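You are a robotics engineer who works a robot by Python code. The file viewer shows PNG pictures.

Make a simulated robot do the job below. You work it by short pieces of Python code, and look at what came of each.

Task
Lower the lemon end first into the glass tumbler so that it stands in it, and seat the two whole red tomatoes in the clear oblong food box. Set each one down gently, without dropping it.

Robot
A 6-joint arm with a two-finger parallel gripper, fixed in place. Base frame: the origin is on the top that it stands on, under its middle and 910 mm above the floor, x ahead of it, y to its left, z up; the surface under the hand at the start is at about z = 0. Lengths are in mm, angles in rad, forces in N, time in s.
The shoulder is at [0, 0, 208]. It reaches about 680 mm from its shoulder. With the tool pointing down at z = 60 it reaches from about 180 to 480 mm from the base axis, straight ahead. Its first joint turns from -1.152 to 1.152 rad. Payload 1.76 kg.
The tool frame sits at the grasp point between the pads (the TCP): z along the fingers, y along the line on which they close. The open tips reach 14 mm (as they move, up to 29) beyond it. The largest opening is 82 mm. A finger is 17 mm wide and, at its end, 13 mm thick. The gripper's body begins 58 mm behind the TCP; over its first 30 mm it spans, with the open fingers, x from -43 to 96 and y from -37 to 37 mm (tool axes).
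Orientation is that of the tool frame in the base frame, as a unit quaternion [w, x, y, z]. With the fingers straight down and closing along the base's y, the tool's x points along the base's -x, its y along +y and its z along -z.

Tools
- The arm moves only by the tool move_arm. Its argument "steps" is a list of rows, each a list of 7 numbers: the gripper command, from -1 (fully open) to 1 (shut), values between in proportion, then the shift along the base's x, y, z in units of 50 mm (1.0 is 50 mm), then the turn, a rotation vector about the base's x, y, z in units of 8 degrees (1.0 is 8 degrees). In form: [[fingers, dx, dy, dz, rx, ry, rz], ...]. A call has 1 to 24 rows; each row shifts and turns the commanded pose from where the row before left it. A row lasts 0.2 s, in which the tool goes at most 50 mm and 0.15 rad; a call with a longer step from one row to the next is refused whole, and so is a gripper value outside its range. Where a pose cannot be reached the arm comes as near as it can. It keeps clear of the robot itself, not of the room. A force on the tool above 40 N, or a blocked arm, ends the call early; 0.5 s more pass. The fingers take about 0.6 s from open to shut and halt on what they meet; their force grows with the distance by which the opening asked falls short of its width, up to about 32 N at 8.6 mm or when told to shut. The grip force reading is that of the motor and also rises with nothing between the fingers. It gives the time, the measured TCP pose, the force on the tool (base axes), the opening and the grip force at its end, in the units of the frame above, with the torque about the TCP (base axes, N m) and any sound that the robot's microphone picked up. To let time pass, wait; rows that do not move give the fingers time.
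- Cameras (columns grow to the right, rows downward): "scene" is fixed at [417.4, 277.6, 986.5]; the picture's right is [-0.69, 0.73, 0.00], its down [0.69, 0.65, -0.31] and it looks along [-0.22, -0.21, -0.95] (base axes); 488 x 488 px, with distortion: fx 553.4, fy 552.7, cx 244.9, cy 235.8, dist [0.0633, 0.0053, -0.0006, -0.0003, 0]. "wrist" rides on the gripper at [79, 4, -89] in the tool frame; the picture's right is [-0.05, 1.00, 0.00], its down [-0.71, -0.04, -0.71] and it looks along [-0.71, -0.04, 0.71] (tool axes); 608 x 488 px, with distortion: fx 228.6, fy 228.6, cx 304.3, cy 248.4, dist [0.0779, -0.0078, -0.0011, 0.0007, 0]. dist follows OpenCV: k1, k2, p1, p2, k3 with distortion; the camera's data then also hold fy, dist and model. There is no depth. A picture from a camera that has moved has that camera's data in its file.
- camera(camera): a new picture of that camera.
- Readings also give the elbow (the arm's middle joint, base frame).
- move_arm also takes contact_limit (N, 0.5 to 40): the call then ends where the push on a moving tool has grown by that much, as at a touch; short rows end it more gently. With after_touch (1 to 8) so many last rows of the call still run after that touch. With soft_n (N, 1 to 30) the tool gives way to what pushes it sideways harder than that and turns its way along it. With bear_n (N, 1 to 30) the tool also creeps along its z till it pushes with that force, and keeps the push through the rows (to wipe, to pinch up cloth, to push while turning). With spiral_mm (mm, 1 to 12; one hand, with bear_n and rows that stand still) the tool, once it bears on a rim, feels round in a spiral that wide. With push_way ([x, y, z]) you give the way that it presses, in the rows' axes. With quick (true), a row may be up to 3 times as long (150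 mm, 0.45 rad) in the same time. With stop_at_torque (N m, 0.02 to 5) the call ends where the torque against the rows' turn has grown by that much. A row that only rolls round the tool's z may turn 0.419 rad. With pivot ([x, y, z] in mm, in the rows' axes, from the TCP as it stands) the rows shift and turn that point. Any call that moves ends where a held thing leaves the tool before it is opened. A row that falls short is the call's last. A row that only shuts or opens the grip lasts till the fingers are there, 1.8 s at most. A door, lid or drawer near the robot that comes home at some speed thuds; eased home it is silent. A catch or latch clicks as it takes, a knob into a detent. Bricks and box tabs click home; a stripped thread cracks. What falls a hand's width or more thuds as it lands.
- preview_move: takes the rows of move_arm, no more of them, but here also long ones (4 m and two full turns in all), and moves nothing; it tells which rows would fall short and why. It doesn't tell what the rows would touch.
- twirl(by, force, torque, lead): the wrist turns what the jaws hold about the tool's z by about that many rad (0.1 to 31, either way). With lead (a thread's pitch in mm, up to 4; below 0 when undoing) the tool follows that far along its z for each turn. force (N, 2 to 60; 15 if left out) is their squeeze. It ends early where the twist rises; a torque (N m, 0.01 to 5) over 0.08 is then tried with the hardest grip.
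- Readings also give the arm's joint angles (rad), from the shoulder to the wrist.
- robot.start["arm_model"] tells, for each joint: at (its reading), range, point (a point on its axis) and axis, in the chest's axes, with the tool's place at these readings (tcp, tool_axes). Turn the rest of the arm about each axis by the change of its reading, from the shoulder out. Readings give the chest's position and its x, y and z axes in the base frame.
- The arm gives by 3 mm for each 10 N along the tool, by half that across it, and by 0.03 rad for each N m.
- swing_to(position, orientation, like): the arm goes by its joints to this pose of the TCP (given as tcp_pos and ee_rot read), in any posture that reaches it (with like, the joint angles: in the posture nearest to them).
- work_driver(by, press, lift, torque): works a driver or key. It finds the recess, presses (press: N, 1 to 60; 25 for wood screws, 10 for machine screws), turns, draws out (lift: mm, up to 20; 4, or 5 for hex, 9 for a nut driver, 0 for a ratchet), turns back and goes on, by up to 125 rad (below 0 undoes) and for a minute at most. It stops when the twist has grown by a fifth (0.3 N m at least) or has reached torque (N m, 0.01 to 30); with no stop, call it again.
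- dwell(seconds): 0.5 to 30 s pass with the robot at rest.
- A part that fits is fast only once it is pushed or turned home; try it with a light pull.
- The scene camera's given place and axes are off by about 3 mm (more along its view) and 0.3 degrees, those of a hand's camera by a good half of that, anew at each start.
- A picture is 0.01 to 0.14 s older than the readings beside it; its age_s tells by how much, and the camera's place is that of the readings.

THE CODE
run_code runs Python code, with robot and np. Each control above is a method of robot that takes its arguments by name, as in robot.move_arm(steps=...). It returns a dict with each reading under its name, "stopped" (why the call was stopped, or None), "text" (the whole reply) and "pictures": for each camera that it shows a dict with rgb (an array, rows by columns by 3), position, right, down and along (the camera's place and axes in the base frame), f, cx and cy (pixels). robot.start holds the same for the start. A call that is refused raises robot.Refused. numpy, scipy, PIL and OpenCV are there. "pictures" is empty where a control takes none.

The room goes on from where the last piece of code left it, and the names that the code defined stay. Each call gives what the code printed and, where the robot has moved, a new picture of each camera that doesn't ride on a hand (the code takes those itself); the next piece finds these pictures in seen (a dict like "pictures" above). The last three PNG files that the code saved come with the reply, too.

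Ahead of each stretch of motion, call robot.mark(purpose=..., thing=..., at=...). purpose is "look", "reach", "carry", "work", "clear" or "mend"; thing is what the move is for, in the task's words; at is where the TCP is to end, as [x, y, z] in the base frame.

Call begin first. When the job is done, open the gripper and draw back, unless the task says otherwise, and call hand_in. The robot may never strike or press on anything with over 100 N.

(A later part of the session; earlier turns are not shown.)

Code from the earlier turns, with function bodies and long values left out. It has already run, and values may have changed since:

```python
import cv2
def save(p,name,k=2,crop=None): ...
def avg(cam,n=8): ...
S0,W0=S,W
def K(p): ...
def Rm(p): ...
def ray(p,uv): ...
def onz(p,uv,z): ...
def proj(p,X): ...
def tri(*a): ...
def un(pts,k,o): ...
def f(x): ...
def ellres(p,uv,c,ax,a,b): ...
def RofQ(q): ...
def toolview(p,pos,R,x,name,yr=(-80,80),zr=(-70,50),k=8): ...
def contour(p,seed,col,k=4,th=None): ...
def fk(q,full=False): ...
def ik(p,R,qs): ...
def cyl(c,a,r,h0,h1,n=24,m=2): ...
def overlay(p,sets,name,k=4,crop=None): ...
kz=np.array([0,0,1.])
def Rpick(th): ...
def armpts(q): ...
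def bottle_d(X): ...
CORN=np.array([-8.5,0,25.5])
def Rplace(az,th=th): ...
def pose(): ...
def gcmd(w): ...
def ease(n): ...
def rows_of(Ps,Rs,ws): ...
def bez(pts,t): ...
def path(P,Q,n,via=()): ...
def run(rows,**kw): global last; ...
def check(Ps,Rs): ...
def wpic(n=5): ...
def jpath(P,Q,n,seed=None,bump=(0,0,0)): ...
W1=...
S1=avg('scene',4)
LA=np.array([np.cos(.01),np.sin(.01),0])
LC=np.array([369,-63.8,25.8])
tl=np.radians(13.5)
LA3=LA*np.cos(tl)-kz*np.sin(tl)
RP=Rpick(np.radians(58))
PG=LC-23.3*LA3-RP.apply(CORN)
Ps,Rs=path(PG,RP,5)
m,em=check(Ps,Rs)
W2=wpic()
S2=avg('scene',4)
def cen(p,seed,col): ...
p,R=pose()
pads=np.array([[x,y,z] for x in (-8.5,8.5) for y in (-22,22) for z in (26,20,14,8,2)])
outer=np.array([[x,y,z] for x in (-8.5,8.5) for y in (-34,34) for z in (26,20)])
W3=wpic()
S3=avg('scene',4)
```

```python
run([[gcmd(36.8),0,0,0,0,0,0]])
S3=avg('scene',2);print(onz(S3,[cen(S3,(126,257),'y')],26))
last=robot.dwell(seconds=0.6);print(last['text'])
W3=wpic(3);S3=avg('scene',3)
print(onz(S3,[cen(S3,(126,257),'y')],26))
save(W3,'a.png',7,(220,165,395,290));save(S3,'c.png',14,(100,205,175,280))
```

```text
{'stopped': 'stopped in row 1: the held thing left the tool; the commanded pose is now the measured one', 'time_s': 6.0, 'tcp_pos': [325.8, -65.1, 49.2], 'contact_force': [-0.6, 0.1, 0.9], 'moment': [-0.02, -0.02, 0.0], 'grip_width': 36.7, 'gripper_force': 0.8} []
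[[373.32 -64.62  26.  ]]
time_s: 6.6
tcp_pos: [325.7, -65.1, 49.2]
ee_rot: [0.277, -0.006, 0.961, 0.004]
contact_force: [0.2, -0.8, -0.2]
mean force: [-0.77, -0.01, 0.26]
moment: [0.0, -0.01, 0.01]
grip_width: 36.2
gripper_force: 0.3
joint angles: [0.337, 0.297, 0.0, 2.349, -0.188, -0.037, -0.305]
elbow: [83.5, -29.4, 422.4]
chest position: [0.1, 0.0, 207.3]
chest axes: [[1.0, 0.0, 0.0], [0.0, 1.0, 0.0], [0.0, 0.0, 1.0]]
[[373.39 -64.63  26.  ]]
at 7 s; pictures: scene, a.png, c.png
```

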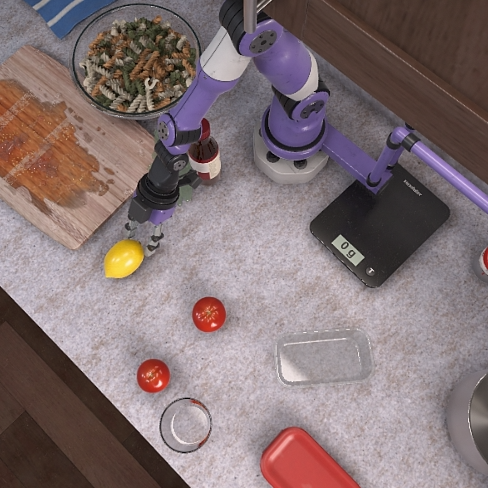

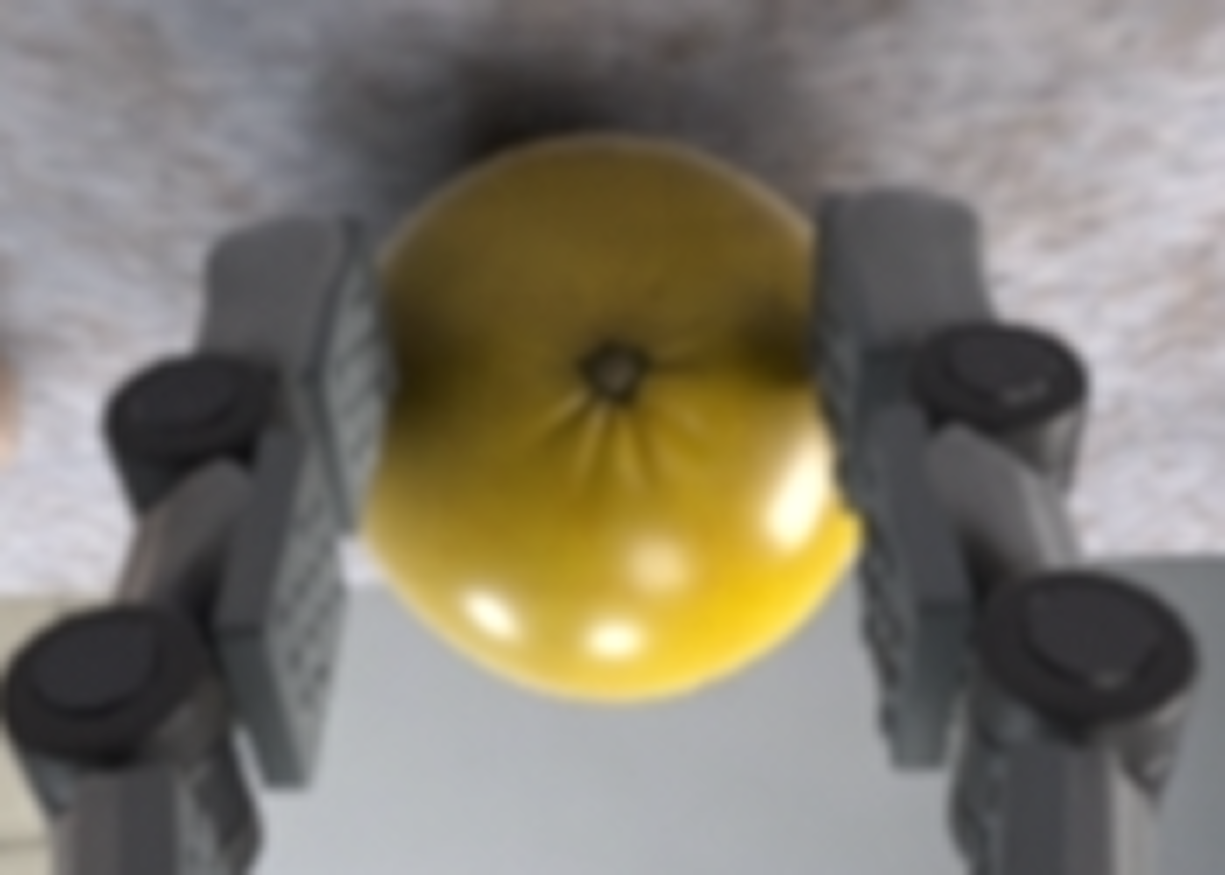

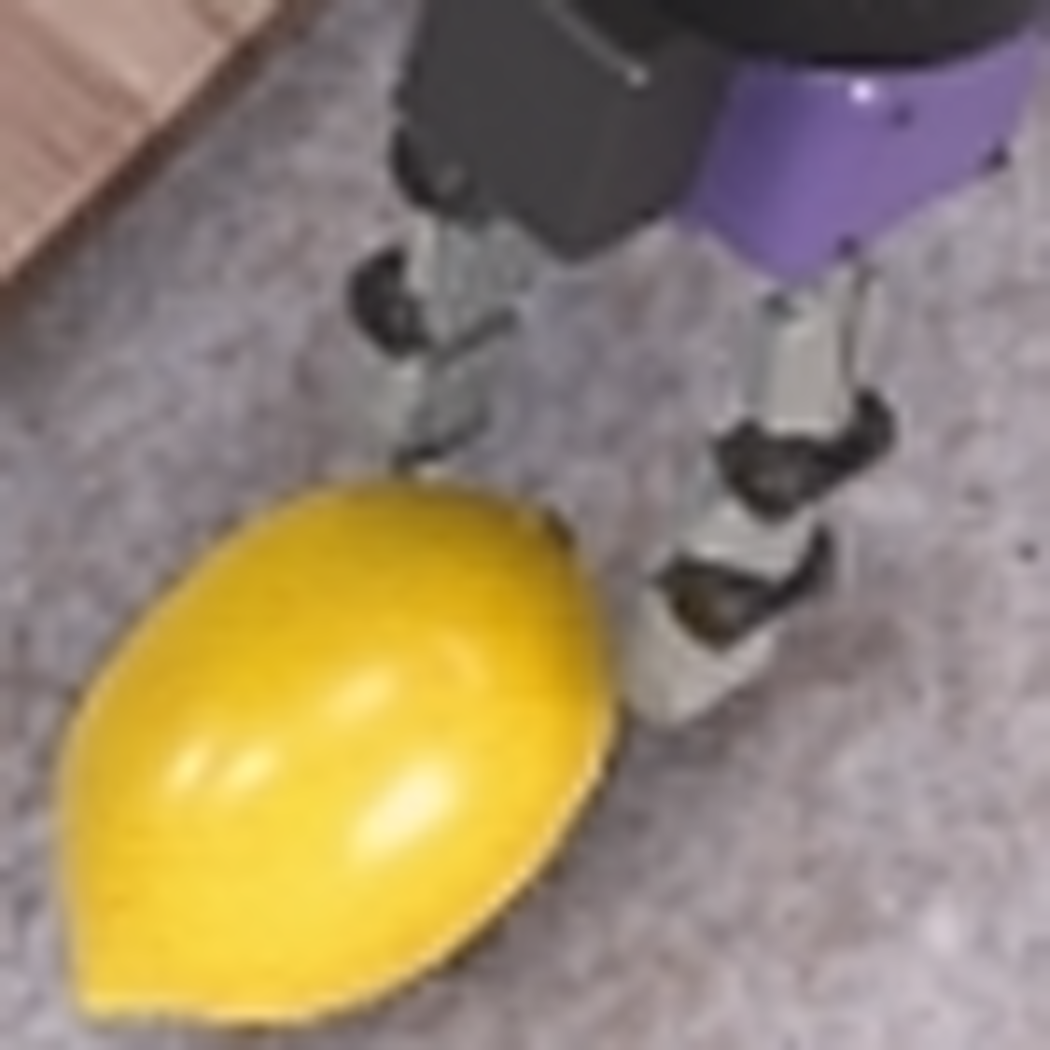

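```python
p,R=pose();PG=p+np.array([10.4,0.6,-2.0])
robot.mark(purpose='mend',thing='lemon',at=PG.tolist())
Ps,Rs=path(PG,R,3)
run(rows_of([p]+Ps+[PG]*2,[R]*6,[55,55,55,55,50,44]))
S3=avg('scene',2);print(onz(S3,[cen(S3,(124,259),'y')],26))
W3=wpic(3)
save(W3,'a.png',7,(220,165,395,290));save(S3,'c.png',14,(95,210,170,285))
```

```text
{'stopped': None, 'time_s': 8.9, 'tcp_pos': [334.5, -64.3, 48.0], 'contact_force': [-0.2, -0.2, 0.1], 'moment': [-0.01, 0.01, -0.02], 'grip_width': 45.1, 'gripper_force': 3.9} []
[[375.79 -64.38  26.  ]]
at 9 s; pictures: scene, a.png, c.png
```

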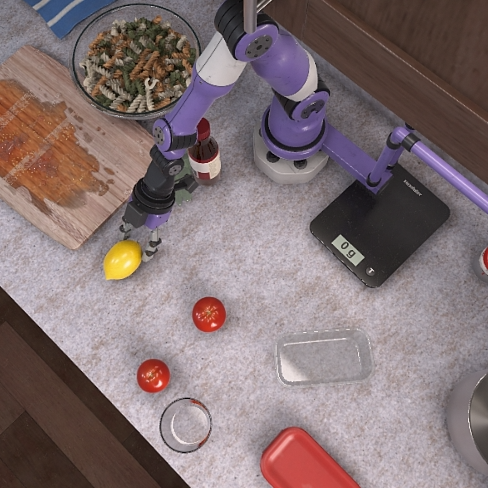

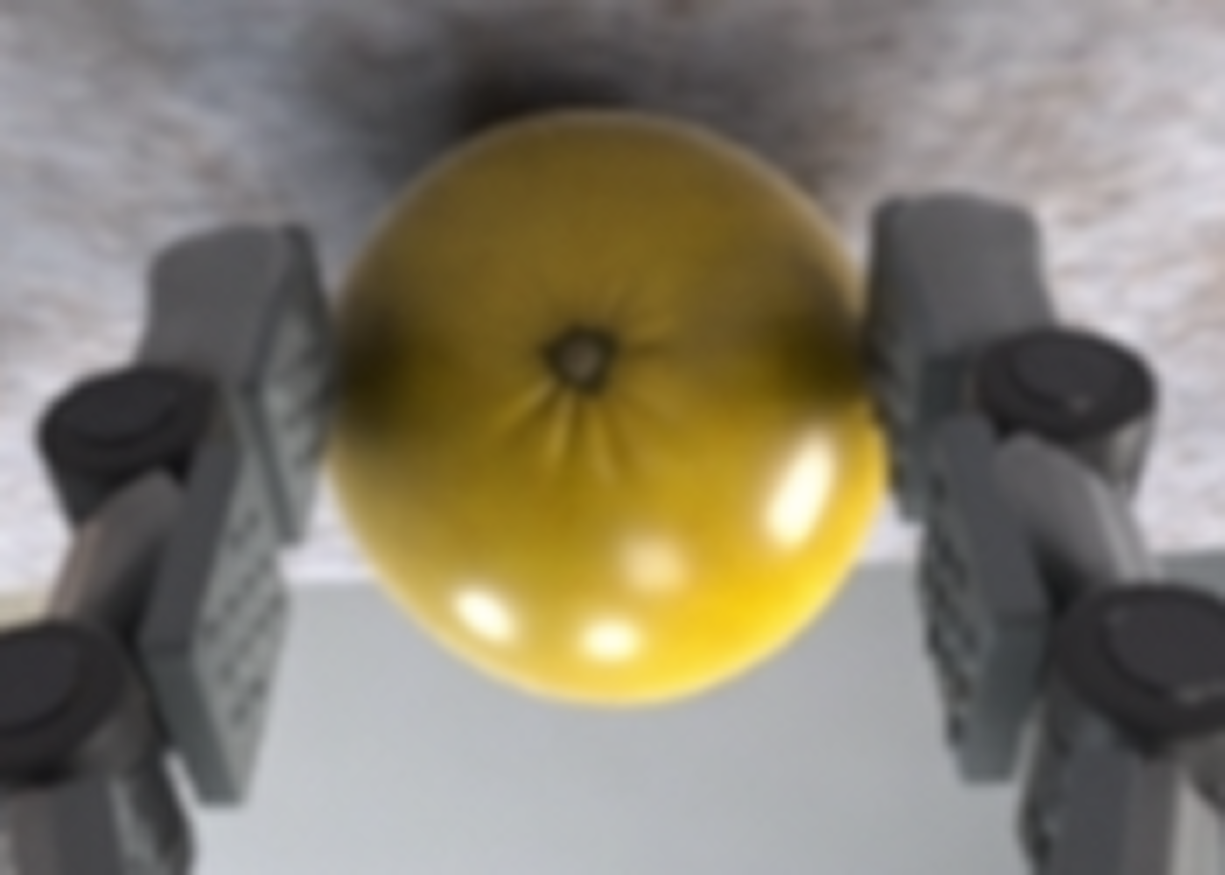

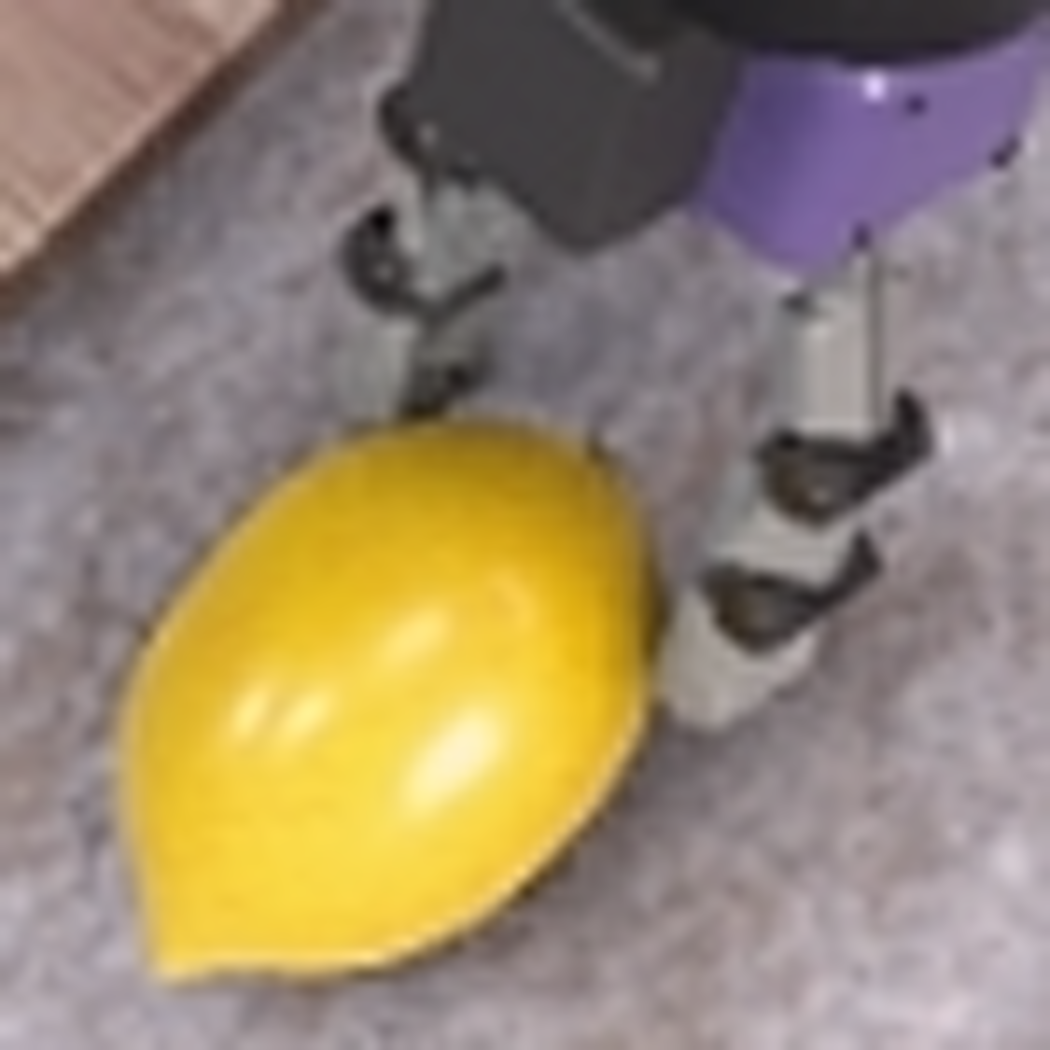

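```python
run([[gcmd(40.8),0,0,0,0,0,0]])
S3=avg('scene',2);print(onz(S3,[cen(S3,(124,259),'y')],26))
W3=wpic(3)
save(W3,'a.png',7,(220,165,395,290));save(S3,'c.png',14,(95,210,170,285))
```

```text
{'stopped': None, 'time_s': 9.3, 'tcp_pos': [334.4, -64.3, 48.3], 'contact_force': [-1.0, 0.4, 1.3], 'moment': [0.02, 0.01, 0.02], 'grip_width': 42.6, 'gripper_force': 7.8} []
[[377.53 -64.07  26.  ]]
at 9 s; pictures: scene, a.png, c.png
```

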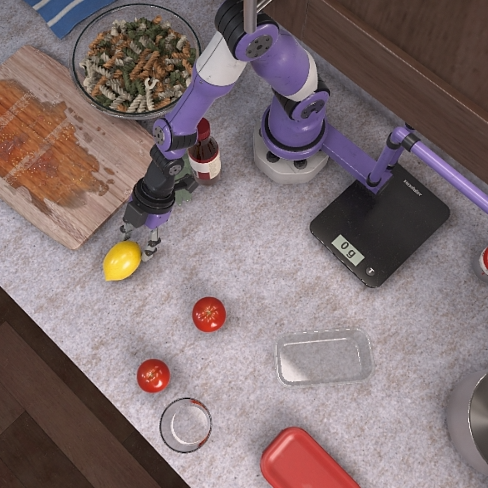

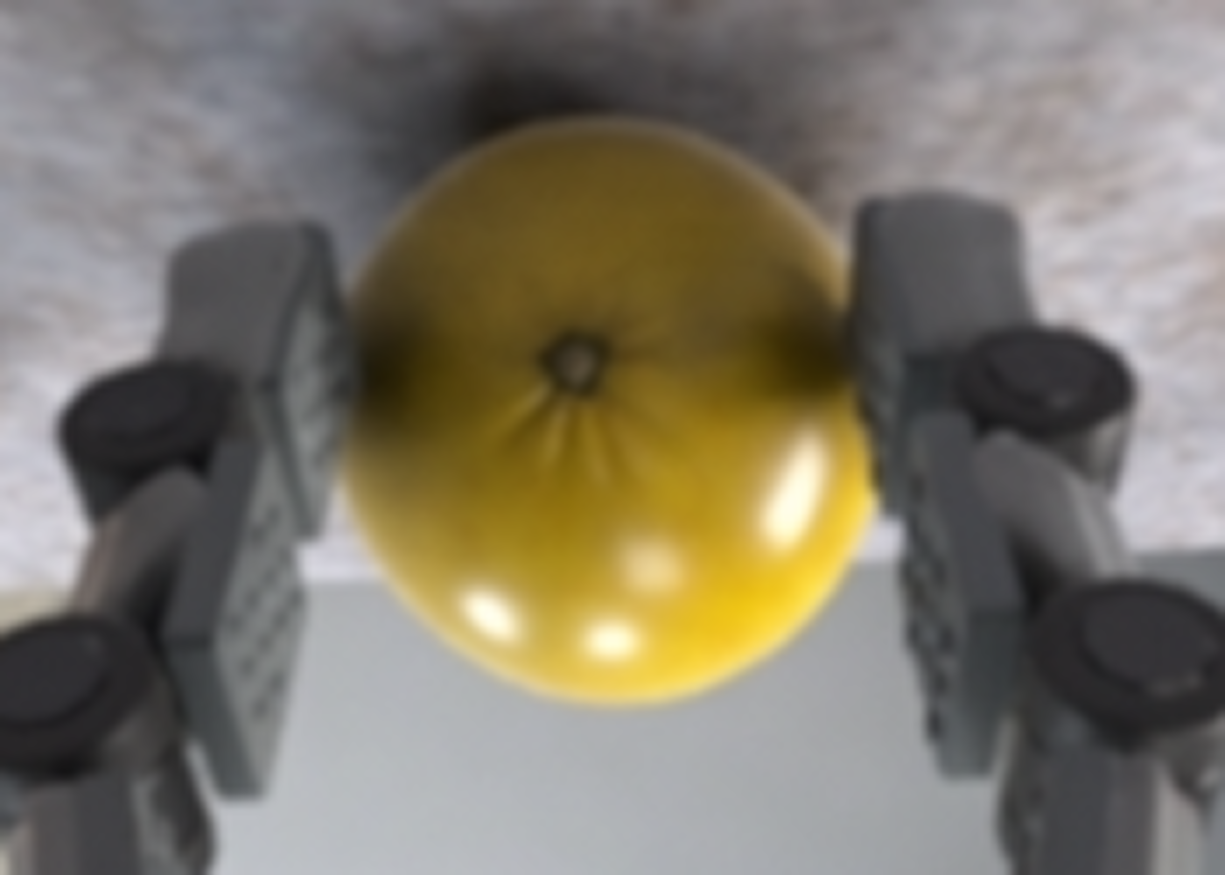

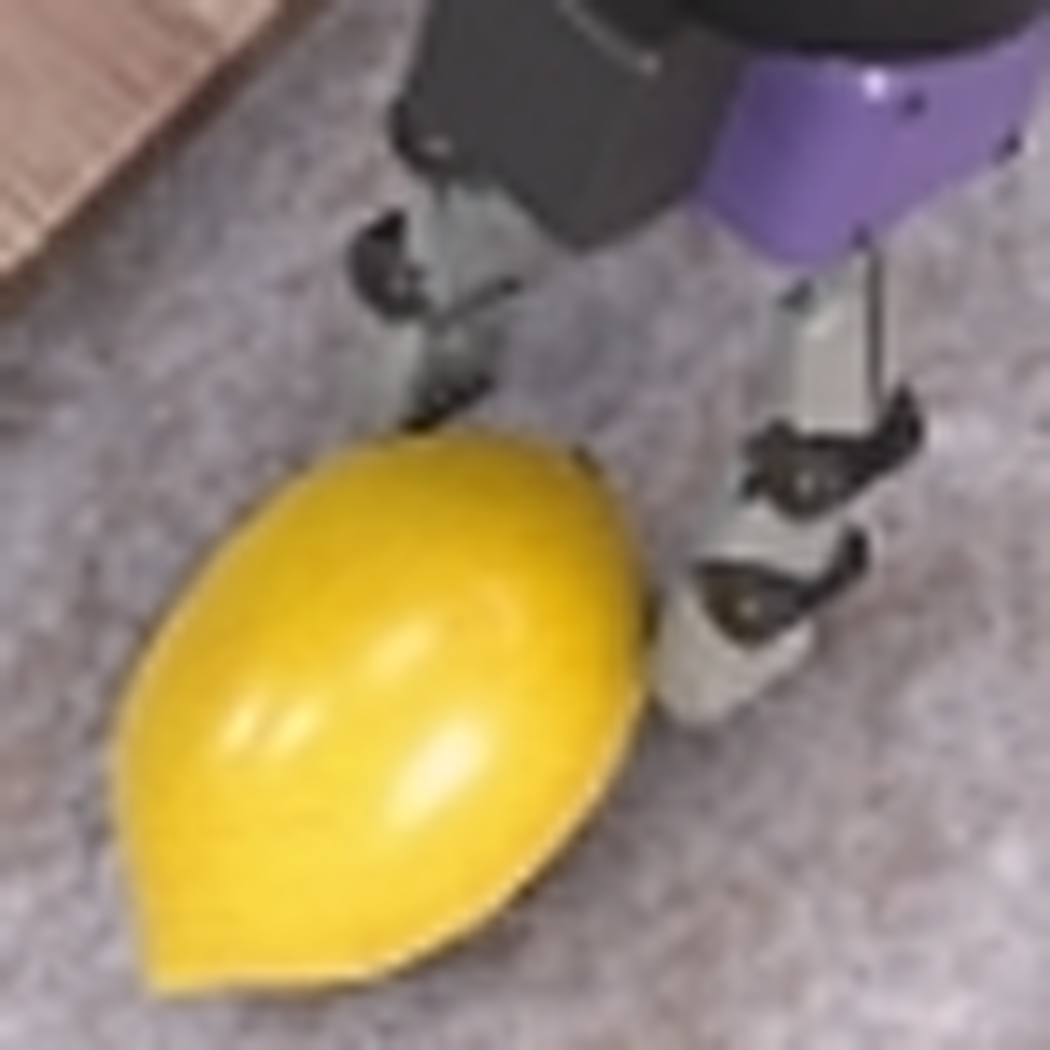

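```python
p,R=pose();PG=p+np.array([11.4,0.6,-2.6])
robot.mark(purpose='mend',thing='lemon',at=PG.tolist())
Ps,Rs=path(PG,R,3)
run(rows_of([p]+Ps,[R]*4,[57]*4))
def lem(): s=avg('scene',2);print('lemon',onz(s,[cen(s,(122,261),'y')],26));return s
lem()
run([[gcmd(52),0,0,0,0,0,0],[gcmd(46.5),0,0,0,0,0,0],[gcmd(46.5),0,0,0,0,0,0]])
S3=lem()
W3=wpic(3)
save(W3,'a.png',7,(220,165,395,290));save(S3,'c.png',14,(95,210,170,285))
```

```text
{'stopped': None, 'time_s': 10.9, 'tcp_pos': [347.4, -63.1, 45.8], 'contact_force': [0.2, 0.4, 0.6], 'moment': [0.02, 0.01, -0.01], 'grip_width': 56.7, 'gripper_force': 0.1} []
lemon [[378.15 -63.86  26.  ]]
{'stopped': None, 'time_s': 12.0, 'tcp_pos': [345.5, -63.2, 46.4], 'contact_force': [-0.4, 0.5, 2.6], 'moment': [-0.03, -0.04, -0.04], 'grip_width': 51.0, 'gripper_force': 13.6} []
lemon [[379.24 -63.07  26.  ]]
at 12 s; pictures: scene, a.png, c.png
```

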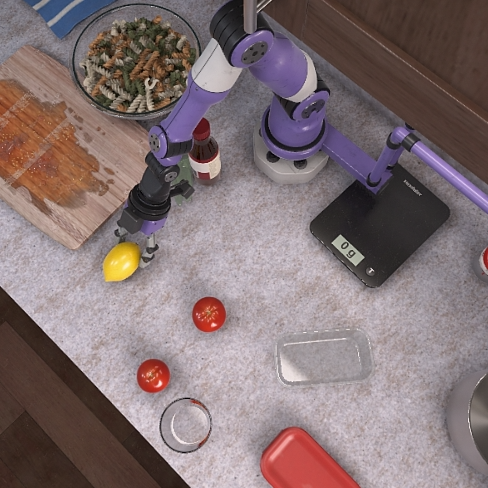

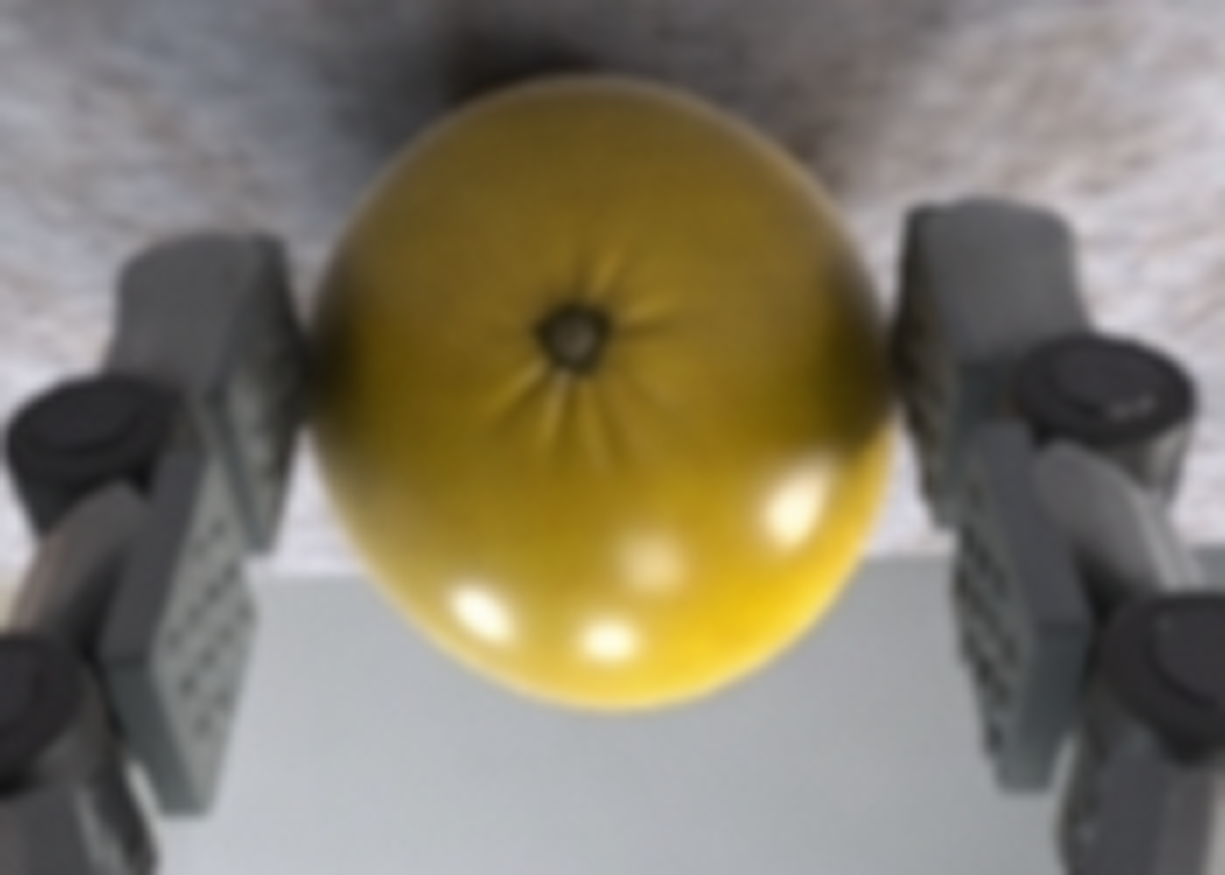

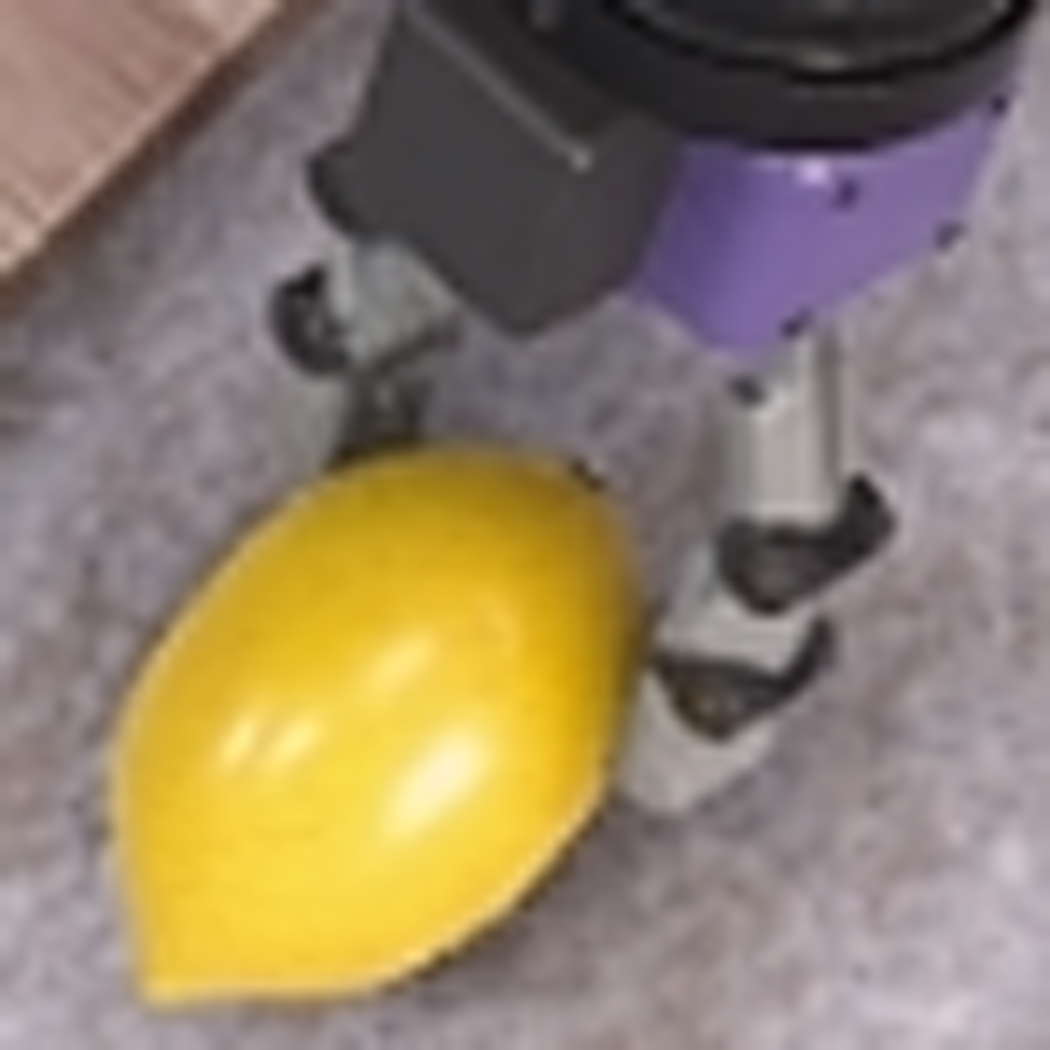

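```python
p,R=pose();PGR=p.copy();RGR=R
robot.mark(purpose='carry',thing='lemon',at=[478,219,112])
P=p+np.array([5,1,16]);Ps,Rs=path(P,R,4)
run(rows_of(Ps+[P]*4,Rs+[R]*4,[46.5]*8));print(last.get('mean force'))
W4=wpic(3);S4=avg('scene',2)
save(W4,'a.png',7,(220,165,395,290));save(S4,'c.png',14,(92,210,167,285))
```

```text
{'stopped': None, 'time_s': 13.7, 'tcp_pos': [351.6, -62.5, 60.1], 'contact_force': [0.0, -0.5, -1.4], 'moment': [-0.01, 0.05, 0.02], 'grip_width': 51.0, 'gripper_force': 13.6} []
[-0.44, -0.13, -1.17]
at 14 s; pictures: scene, a.png, c.png
```

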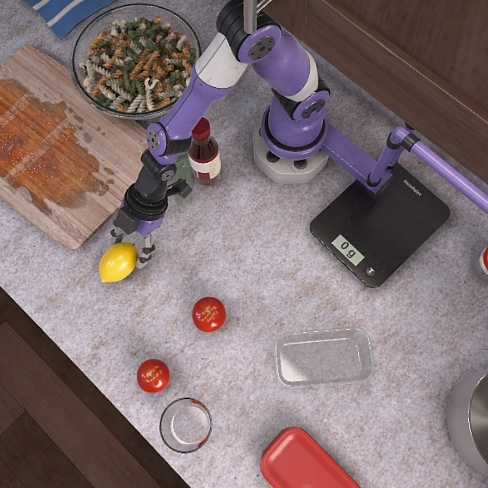

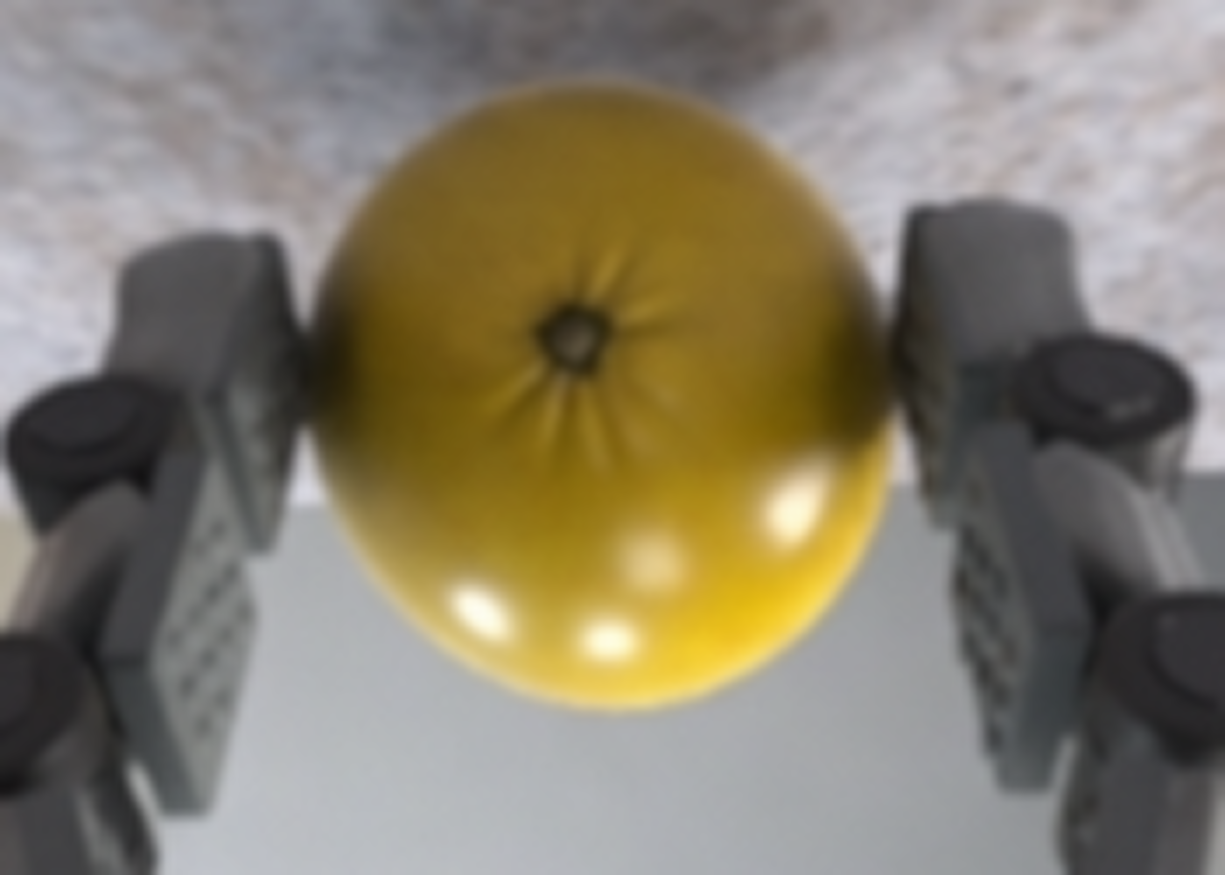

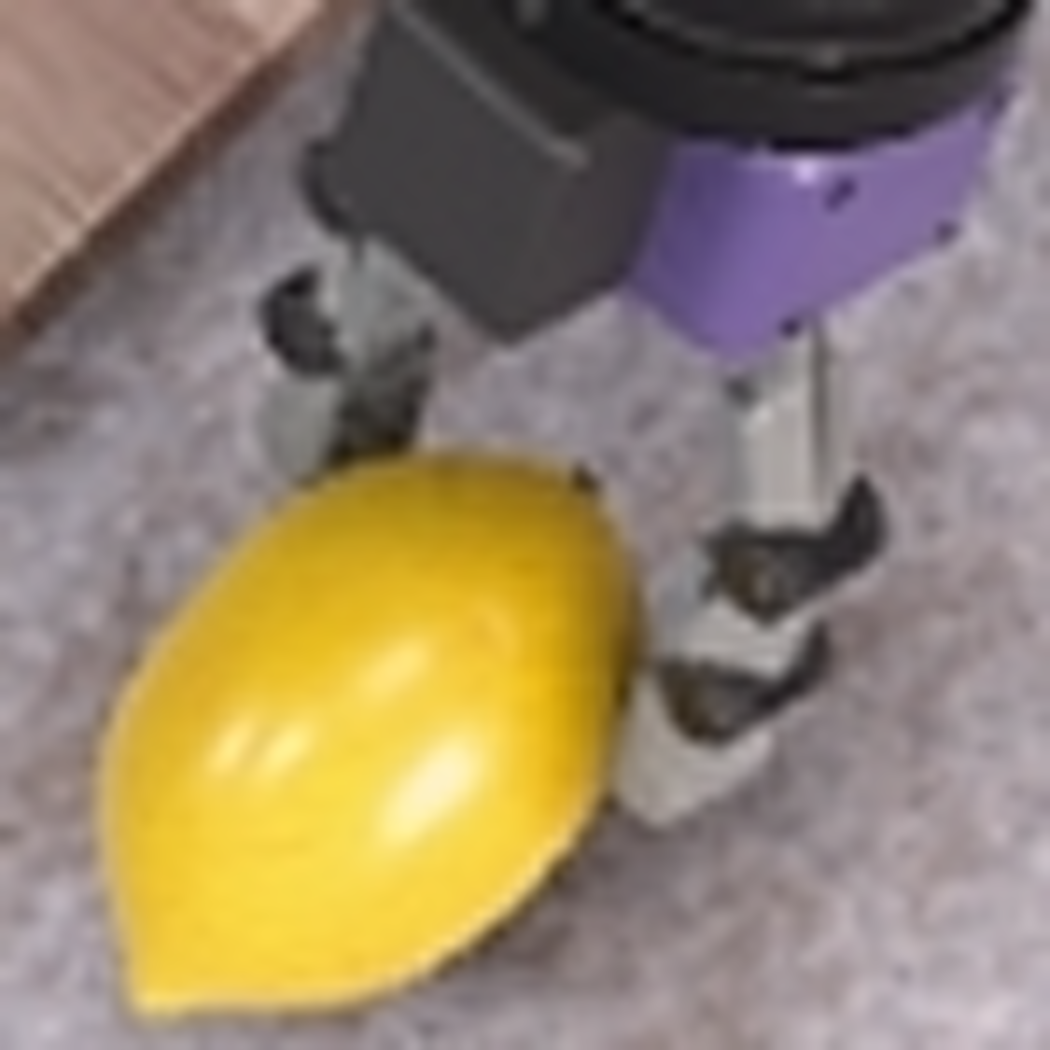

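```python
p,R=pose()
robot.mark(purpose='mend',thing='lemon',at=[347.5,-62.5,47.5])
P=p+np.array([0,0,-15.]);Ps,Rs=path(P,R,4)
P2=P+np.array([-3.5,0,1.0])
run(rows_of(Ps+[P,P,(P+P2)/2,P2,P2],[R]*9,[46.5]*5+[55]*4))
S3=lem();W3=wpic(3)
def lw(p):
    c=contour(p,(306,235),'y');return c.min(0),c.max(0)
print(lw(W2),lw(W4),lw(W3))
save(W3,'a.png',7,(220,165,395,290));save(S3,'c.png',14,(92,210,167,285))
```

```text
{'stopped': None, 'time_s': 16.0, 'tcp_pos': [347.9, -63.9, 47.3], 'contact_force': [0.2, 0.2, 0.4], 'moment': [0.0, -0.02, -0.01], 'grip_width': 54.8, 'gripper_force': 0.0} []
lemon [[384.25 -62.1   26.  ]]
(array([270.38, 183.62]), array([345.62, 262.88])) (array([265.88, 178.62]), array([345.88, 264.38])) (array([267.38, 179.88]), array([347.88, 263.12]))
at 16 s; pictures: scene, a.png, c.png
```

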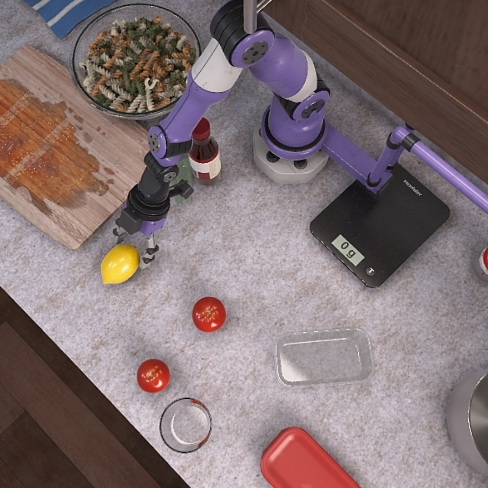

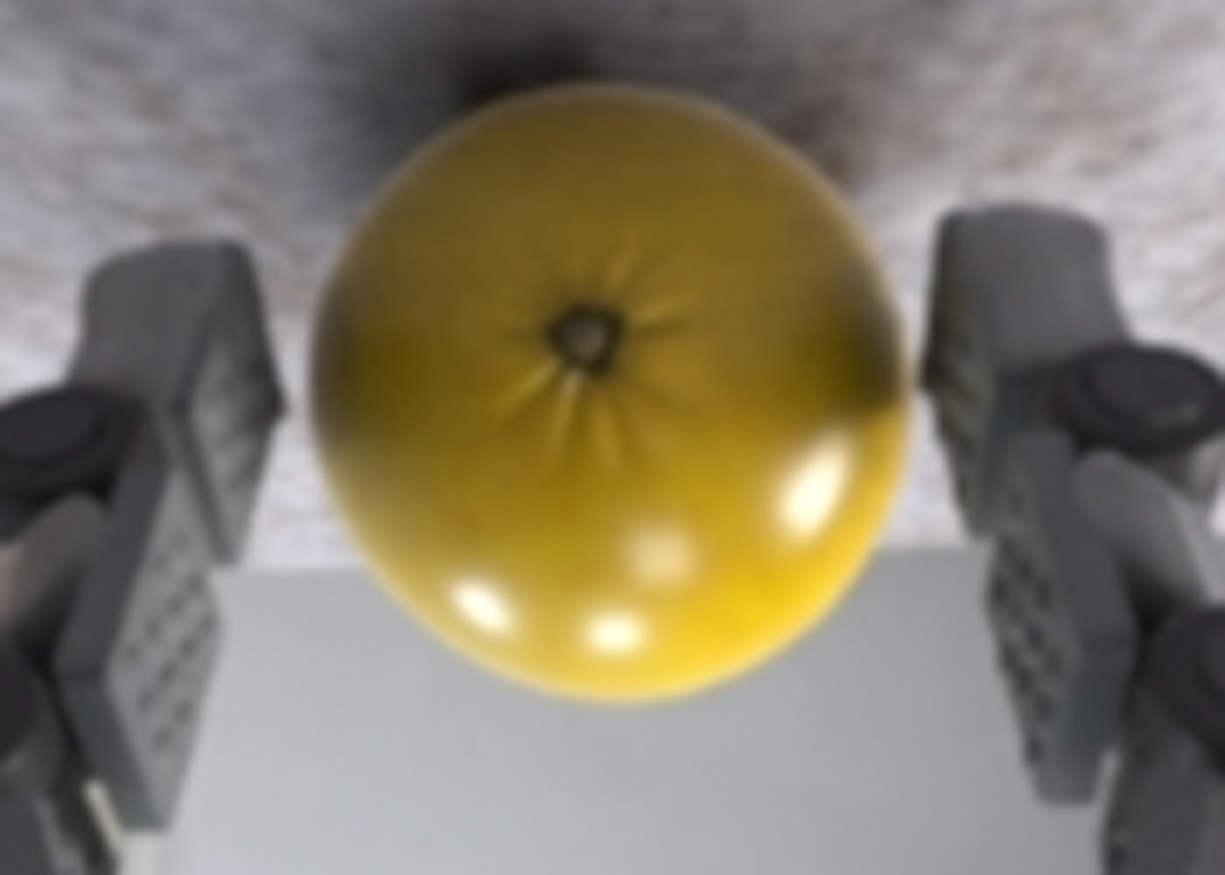

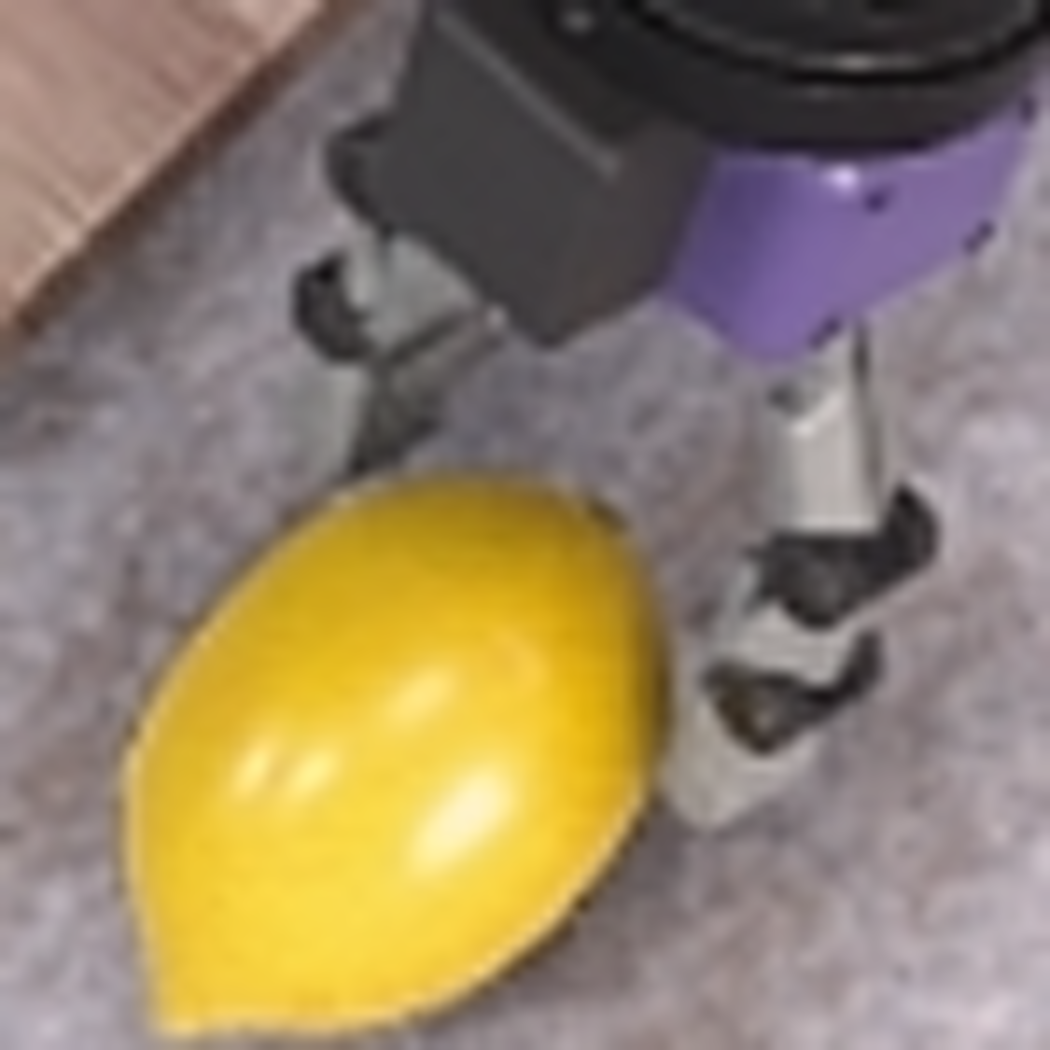

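```python
run([[gcmd(51.5),-1.0/50,0.6/50,0,0,0,0],[gcmd(48),0,0,0,0,0,0],[gcmd(44.5),0,0,0,0,0,0],[gcmd(41),0,0,0,0,0,0],[gcmd(41),0,0,0,0,0,0]])
S3=lem();W3=wpic(3);print(lw(W3))
save(W3,'a.png',7,(220,165,395,290));save(S3,'c.png',14,(92,210,167,285))
```

```text
{'stopped': None, 'time_s': 17.4, 'tcp_pos': [347.7, -63.0, 48.1], 'contact_force': [-0.8, -0.9, 1.7], 'moment': [-0.03, -0.05, 0.01], 'grip_width': 44.3, 'gripper_force': 12.0} []
lemon [[387.97 -61.61  26.  ]]
(array([270.62, 183.88]), array([345.62, 264.62]))
at 17 s; pictures: scene, a.png, c.png
```

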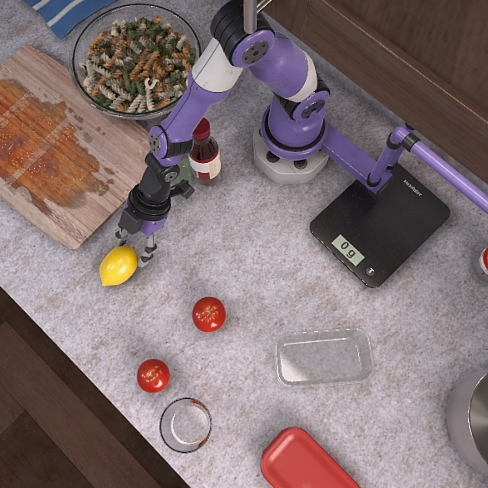

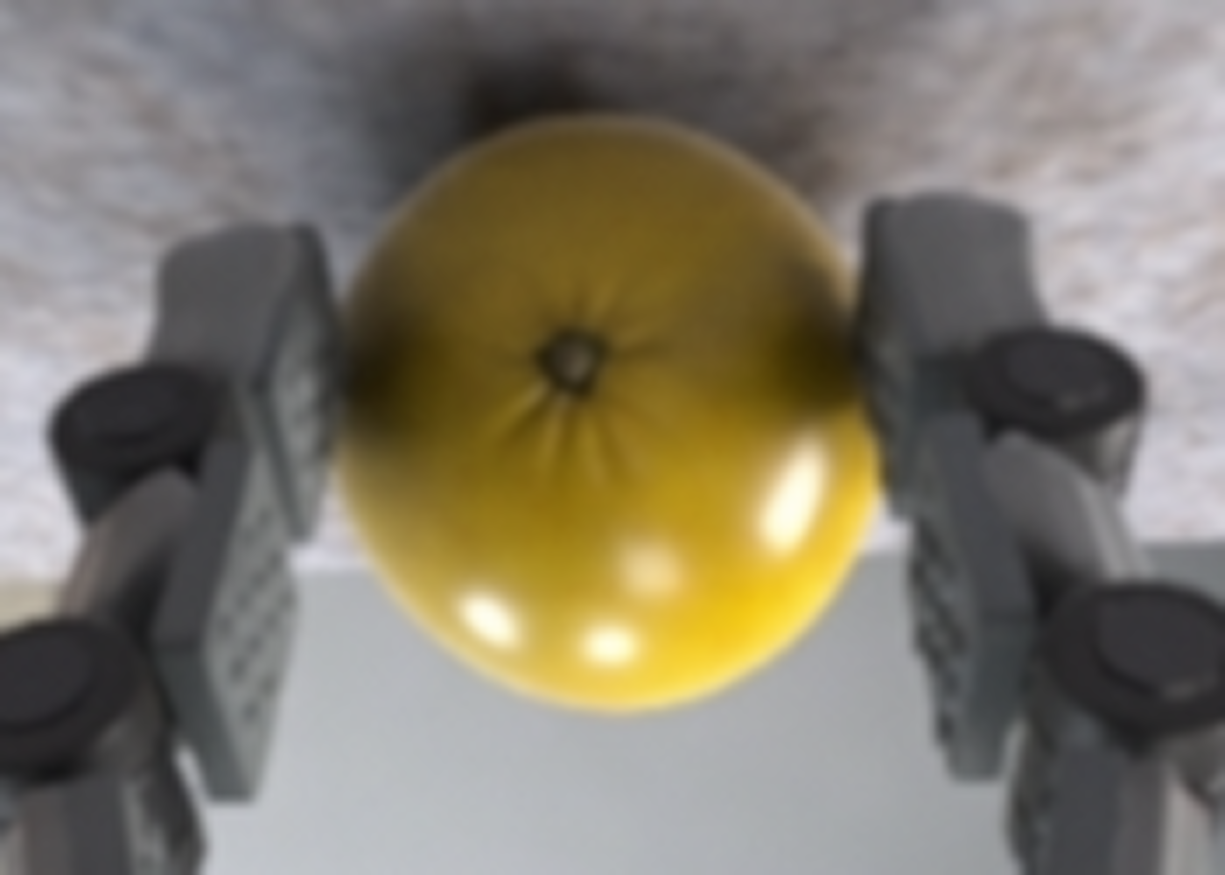

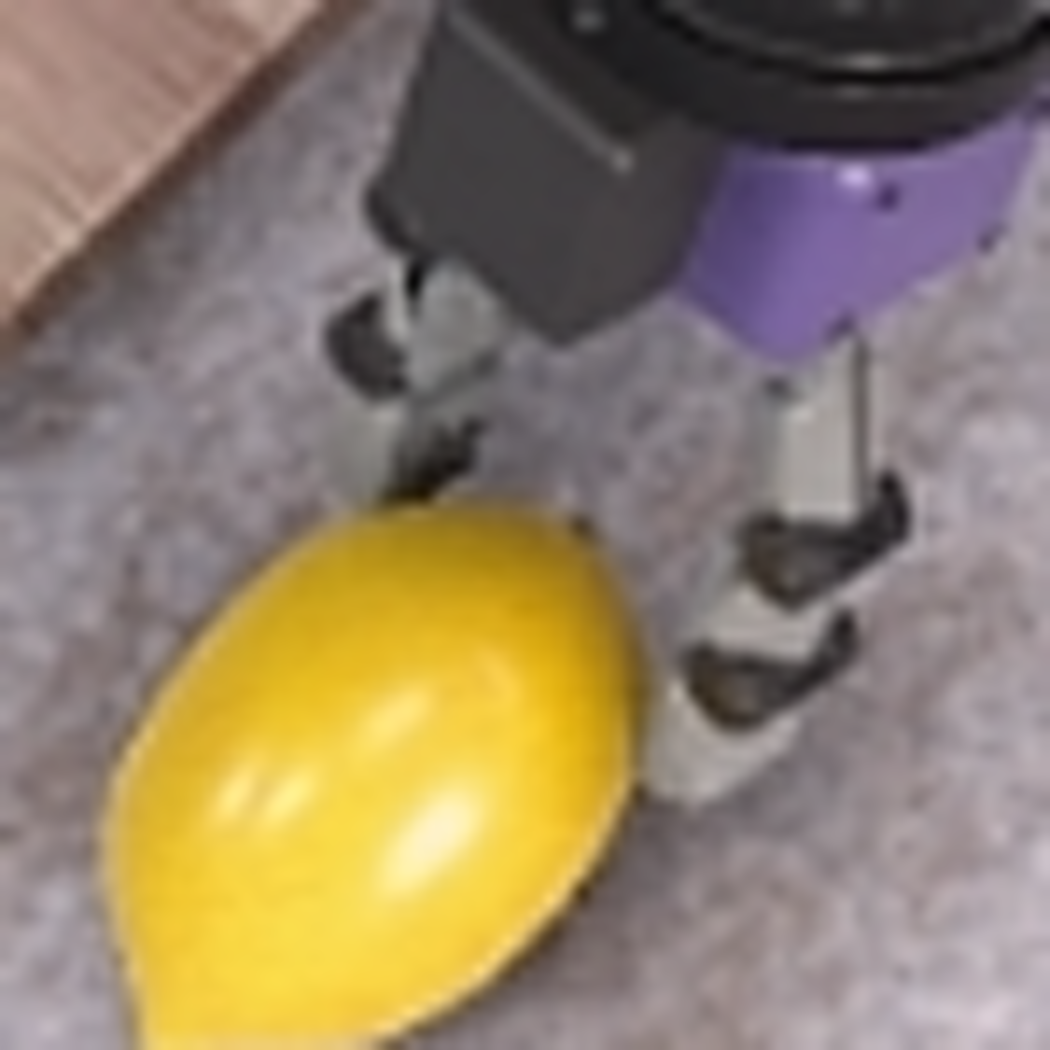

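```python
p,R=pose();PGR=p.copy();RGR=R;SG=S3;WG=W3
robot.mark(purpose='carry',thing='lemon',at=[478,219,104])
P=p+np.array([2,3,12]);Ps,Rs=path(P,R,4)
run(rows_of(Ps+[P]*3,Rs+[R]*3,[41]*7));print(last.get('mean force'))
W4=wpic(3);S4=avg('scene',2);print(lw(W4))
save(W4,'a.png',7,(220,165,395,290));save(S4,'c.png',14,(90,220,165,295))
```

```text
{'stopped': 'stopped in row 4: the held thing left the tool; the commanded pose is now the measured one', 'time_s': 18.4, 'tcp_pos': [348.7, -59.3, 59.3], 'contact_force': [-1.0, -0.7, -0.6], 'moment': [-0.03, 0.01, -0.01], 'grip_width': 40.2, 'gripper_force': 0.0} []
None
(array([268.12, 169.62]), array([340.62, 249.88]))
at 18 s; pictures: scene, a.png, c.png
```

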